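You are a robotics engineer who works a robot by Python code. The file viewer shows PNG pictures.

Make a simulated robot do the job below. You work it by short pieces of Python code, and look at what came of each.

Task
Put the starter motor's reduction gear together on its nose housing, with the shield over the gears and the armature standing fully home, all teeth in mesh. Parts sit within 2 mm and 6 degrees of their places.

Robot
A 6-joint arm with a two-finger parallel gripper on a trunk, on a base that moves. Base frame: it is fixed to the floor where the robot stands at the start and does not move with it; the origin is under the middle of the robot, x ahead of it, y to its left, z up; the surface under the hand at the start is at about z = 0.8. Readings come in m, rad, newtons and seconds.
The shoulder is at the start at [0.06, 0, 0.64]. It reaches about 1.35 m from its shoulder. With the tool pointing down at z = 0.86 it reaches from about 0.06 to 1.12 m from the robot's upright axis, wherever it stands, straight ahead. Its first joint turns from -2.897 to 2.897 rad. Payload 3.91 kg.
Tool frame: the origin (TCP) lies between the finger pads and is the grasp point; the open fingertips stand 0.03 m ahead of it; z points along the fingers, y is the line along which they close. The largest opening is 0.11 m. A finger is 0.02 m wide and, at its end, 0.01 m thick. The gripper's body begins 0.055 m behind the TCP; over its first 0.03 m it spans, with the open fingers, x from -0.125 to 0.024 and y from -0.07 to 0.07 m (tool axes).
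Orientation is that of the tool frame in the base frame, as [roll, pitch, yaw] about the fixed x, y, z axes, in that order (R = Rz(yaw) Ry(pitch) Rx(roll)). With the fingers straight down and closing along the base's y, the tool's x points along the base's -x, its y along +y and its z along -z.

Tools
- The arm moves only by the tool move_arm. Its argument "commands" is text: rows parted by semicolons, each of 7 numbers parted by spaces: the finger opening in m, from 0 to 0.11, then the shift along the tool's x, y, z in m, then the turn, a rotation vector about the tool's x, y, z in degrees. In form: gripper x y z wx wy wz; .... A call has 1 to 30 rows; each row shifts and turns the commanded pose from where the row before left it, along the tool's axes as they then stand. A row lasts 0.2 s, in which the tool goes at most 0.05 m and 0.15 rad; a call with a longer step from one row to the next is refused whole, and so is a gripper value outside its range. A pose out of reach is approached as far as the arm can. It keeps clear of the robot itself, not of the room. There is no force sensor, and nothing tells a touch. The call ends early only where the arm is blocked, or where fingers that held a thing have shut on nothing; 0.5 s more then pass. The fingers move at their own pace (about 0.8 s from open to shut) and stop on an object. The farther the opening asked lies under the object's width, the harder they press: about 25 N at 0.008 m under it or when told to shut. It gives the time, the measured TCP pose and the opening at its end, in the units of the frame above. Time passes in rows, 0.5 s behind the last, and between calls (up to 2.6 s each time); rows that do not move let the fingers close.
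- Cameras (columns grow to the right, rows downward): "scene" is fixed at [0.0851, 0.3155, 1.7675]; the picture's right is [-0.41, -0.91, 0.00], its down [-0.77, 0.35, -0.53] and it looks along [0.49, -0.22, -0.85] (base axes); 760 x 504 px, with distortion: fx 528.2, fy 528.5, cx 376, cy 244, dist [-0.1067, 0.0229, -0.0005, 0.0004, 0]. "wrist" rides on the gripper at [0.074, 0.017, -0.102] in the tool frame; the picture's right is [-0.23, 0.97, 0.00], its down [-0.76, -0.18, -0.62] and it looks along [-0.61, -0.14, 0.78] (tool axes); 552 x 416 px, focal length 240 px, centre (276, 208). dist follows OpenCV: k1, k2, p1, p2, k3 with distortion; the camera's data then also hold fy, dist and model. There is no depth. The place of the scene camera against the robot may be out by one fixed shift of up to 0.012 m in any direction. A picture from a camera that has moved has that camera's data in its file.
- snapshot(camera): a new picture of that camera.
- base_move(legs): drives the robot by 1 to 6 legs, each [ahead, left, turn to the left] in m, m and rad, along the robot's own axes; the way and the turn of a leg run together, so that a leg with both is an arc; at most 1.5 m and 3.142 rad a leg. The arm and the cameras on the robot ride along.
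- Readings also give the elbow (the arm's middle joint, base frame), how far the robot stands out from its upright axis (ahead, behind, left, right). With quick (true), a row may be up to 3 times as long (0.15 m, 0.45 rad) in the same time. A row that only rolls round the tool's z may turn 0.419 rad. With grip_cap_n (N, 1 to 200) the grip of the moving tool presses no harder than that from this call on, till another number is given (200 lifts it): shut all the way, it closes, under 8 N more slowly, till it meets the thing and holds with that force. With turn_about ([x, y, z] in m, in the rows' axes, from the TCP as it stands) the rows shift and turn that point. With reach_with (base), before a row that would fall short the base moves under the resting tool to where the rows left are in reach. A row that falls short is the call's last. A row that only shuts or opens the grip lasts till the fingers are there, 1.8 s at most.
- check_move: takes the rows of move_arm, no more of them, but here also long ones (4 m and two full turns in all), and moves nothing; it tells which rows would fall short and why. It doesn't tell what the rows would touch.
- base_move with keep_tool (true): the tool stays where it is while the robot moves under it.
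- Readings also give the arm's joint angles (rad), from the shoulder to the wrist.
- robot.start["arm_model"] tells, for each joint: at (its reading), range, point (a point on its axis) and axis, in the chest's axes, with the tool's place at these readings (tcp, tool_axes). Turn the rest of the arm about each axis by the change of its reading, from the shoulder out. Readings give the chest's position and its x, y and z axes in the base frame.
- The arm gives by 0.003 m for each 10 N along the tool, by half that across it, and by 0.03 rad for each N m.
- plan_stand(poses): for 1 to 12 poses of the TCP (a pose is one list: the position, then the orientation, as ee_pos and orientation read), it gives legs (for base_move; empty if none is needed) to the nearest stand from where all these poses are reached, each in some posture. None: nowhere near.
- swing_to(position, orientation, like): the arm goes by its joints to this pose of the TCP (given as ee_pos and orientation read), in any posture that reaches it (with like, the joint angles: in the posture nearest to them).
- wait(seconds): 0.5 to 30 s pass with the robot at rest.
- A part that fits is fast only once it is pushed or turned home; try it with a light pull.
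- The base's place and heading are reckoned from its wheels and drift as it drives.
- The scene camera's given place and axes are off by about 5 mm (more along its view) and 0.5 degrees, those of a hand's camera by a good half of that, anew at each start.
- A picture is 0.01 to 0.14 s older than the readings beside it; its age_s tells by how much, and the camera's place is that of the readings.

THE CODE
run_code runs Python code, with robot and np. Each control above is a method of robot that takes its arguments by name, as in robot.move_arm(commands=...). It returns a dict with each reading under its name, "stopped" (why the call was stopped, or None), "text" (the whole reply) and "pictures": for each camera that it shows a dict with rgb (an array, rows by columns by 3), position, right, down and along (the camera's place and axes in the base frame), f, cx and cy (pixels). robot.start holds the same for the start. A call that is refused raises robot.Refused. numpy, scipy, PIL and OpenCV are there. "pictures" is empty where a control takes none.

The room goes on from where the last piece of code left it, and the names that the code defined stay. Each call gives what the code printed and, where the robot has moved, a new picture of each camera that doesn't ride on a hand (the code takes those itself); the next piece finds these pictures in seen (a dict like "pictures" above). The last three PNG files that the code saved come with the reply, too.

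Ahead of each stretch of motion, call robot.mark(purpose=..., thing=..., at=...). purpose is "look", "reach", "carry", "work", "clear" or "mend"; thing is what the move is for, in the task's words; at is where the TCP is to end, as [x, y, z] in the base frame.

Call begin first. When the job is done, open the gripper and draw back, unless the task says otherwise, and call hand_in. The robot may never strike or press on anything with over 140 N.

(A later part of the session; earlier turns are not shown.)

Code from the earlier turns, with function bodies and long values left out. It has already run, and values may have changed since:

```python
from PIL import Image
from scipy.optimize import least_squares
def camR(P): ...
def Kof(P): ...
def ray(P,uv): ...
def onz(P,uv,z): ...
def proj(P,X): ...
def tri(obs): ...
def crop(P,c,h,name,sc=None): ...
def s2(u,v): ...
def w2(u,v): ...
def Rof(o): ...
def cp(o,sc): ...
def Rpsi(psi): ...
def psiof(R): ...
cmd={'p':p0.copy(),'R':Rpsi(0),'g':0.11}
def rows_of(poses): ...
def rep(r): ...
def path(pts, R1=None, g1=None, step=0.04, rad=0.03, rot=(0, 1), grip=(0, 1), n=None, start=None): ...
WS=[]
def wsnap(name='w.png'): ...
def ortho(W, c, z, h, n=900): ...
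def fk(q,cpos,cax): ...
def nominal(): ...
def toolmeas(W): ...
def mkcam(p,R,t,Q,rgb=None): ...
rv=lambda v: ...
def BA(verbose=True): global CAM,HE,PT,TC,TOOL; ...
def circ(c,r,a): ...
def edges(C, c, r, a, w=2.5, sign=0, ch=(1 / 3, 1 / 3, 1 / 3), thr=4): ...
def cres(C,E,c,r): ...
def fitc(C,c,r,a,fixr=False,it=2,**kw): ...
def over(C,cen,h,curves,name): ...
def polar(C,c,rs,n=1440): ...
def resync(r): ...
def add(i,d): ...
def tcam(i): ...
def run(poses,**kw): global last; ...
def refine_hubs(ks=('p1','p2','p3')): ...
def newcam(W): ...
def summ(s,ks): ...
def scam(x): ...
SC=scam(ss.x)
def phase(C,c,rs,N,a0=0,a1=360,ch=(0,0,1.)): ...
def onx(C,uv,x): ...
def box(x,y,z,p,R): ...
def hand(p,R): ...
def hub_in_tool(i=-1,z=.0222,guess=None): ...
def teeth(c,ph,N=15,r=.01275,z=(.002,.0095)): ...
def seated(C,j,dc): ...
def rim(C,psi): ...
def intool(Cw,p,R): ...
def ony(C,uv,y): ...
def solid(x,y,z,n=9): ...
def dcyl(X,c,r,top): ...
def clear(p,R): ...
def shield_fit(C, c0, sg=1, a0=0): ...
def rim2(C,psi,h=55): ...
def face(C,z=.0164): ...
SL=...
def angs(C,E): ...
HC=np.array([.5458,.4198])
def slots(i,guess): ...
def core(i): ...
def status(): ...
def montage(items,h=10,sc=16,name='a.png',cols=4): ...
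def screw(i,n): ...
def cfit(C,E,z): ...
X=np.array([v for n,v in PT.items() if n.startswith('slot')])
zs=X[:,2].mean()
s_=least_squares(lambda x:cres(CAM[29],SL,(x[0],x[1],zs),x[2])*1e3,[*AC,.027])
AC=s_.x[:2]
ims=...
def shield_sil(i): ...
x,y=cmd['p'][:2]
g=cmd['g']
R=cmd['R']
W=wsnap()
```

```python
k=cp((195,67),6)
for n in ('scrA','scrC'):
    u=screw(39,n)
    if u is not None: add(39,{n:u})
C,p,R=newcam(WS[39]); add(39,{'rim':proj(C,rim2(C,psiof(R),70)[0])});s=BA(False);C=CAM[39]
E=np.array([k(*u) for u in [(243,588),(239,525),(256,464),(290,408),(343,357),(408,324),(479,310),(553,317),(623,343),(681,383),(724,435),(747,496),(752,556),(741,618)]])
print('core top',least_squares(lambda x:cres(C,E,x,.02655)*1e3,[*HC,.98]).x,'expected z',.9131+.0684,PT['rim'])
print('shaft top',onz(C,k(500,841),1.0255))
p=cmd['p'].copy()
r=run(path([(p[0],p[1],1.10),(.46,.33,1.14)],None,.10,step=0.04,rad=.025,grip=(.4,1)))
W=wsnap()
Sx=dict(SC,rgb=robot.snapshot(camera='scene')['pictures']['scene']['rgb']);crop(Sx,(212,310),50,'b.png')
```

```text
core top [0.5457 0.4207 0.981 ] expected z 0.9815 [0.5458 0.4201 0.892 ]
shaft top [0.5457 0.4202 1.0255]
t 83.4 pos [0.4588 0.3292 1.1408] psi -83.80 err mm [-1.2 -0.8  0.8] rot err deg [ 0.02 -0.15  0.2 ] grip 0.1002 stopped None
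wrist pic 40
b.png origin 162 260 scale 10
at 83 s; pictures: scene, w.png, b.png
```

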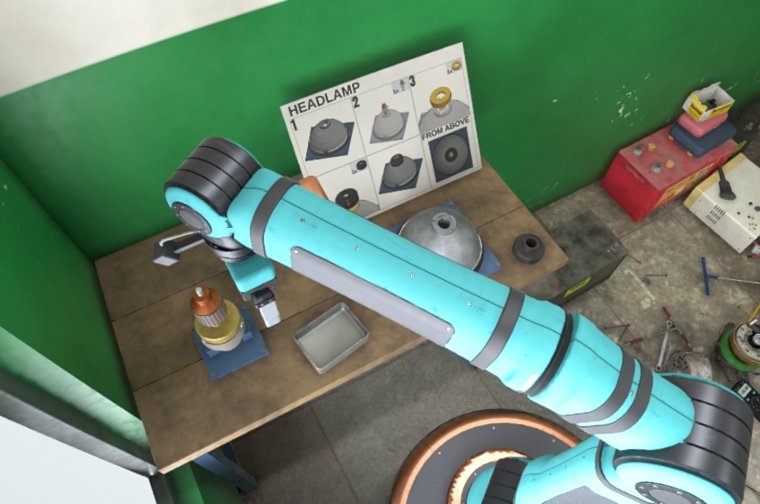

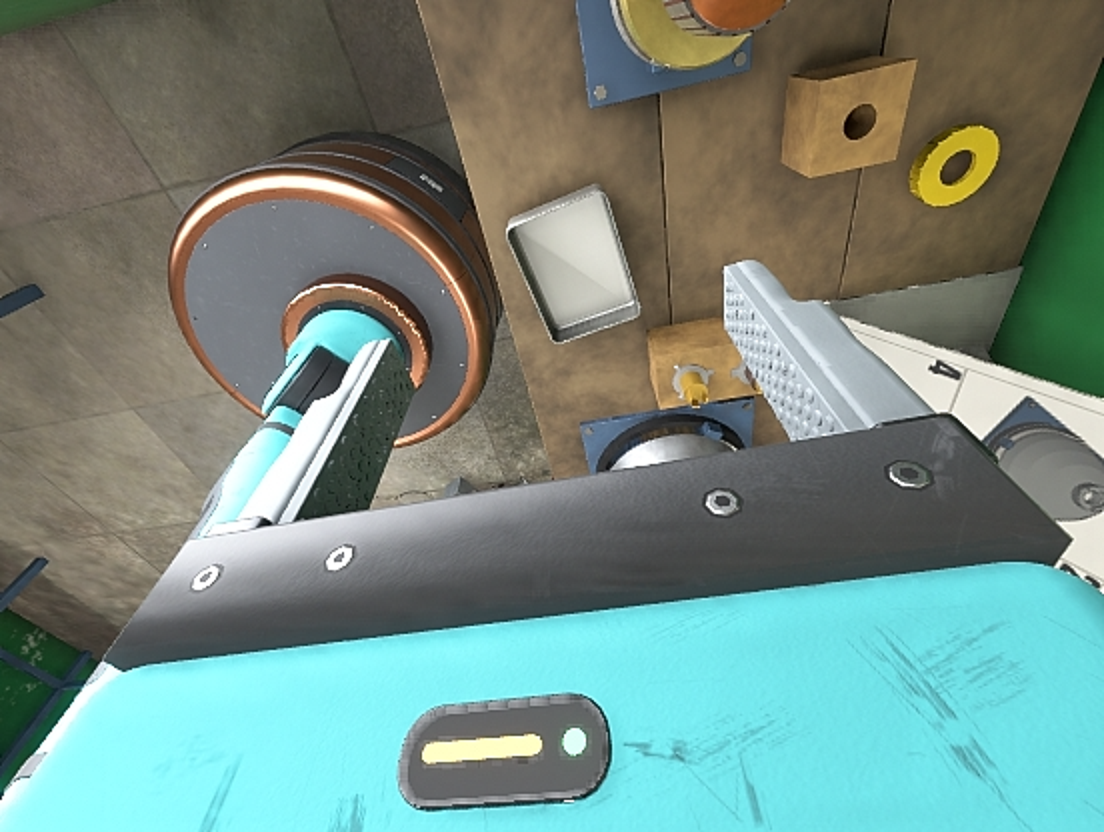

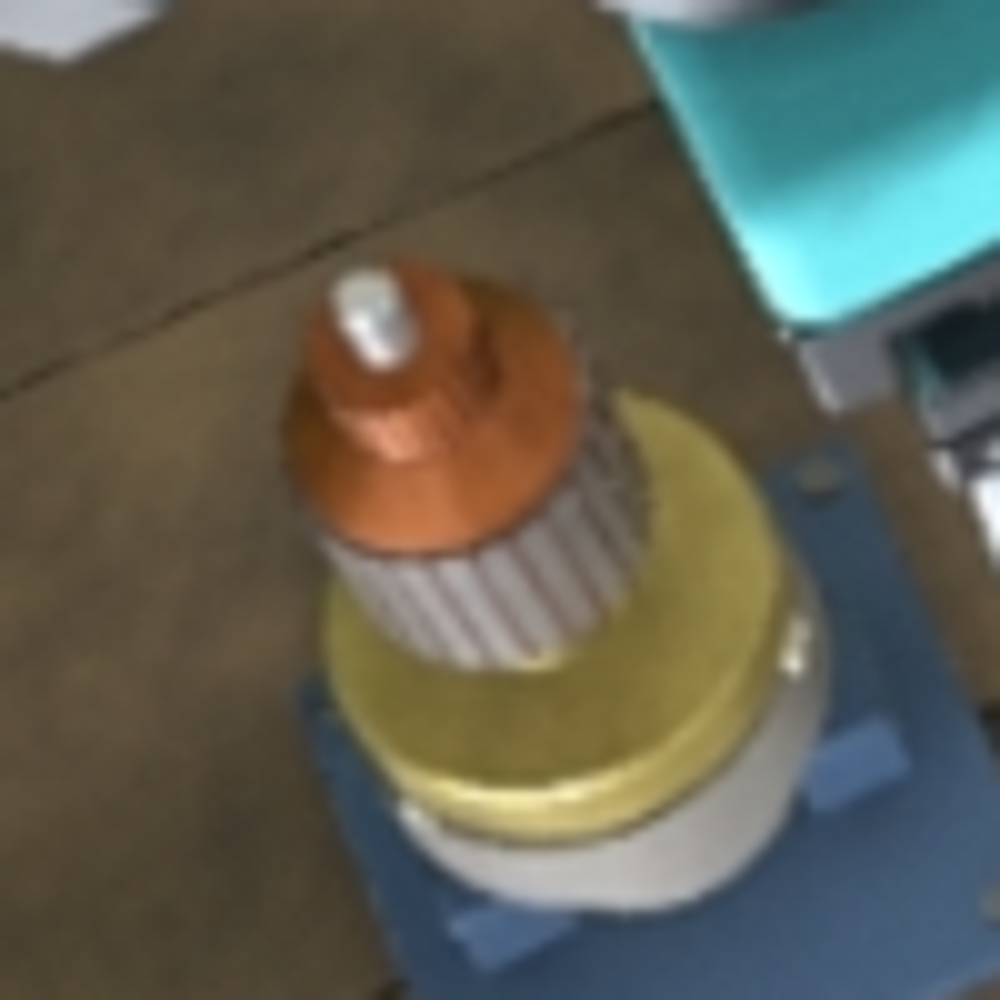

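Request:
hand_in()

```text
Handed in.
```

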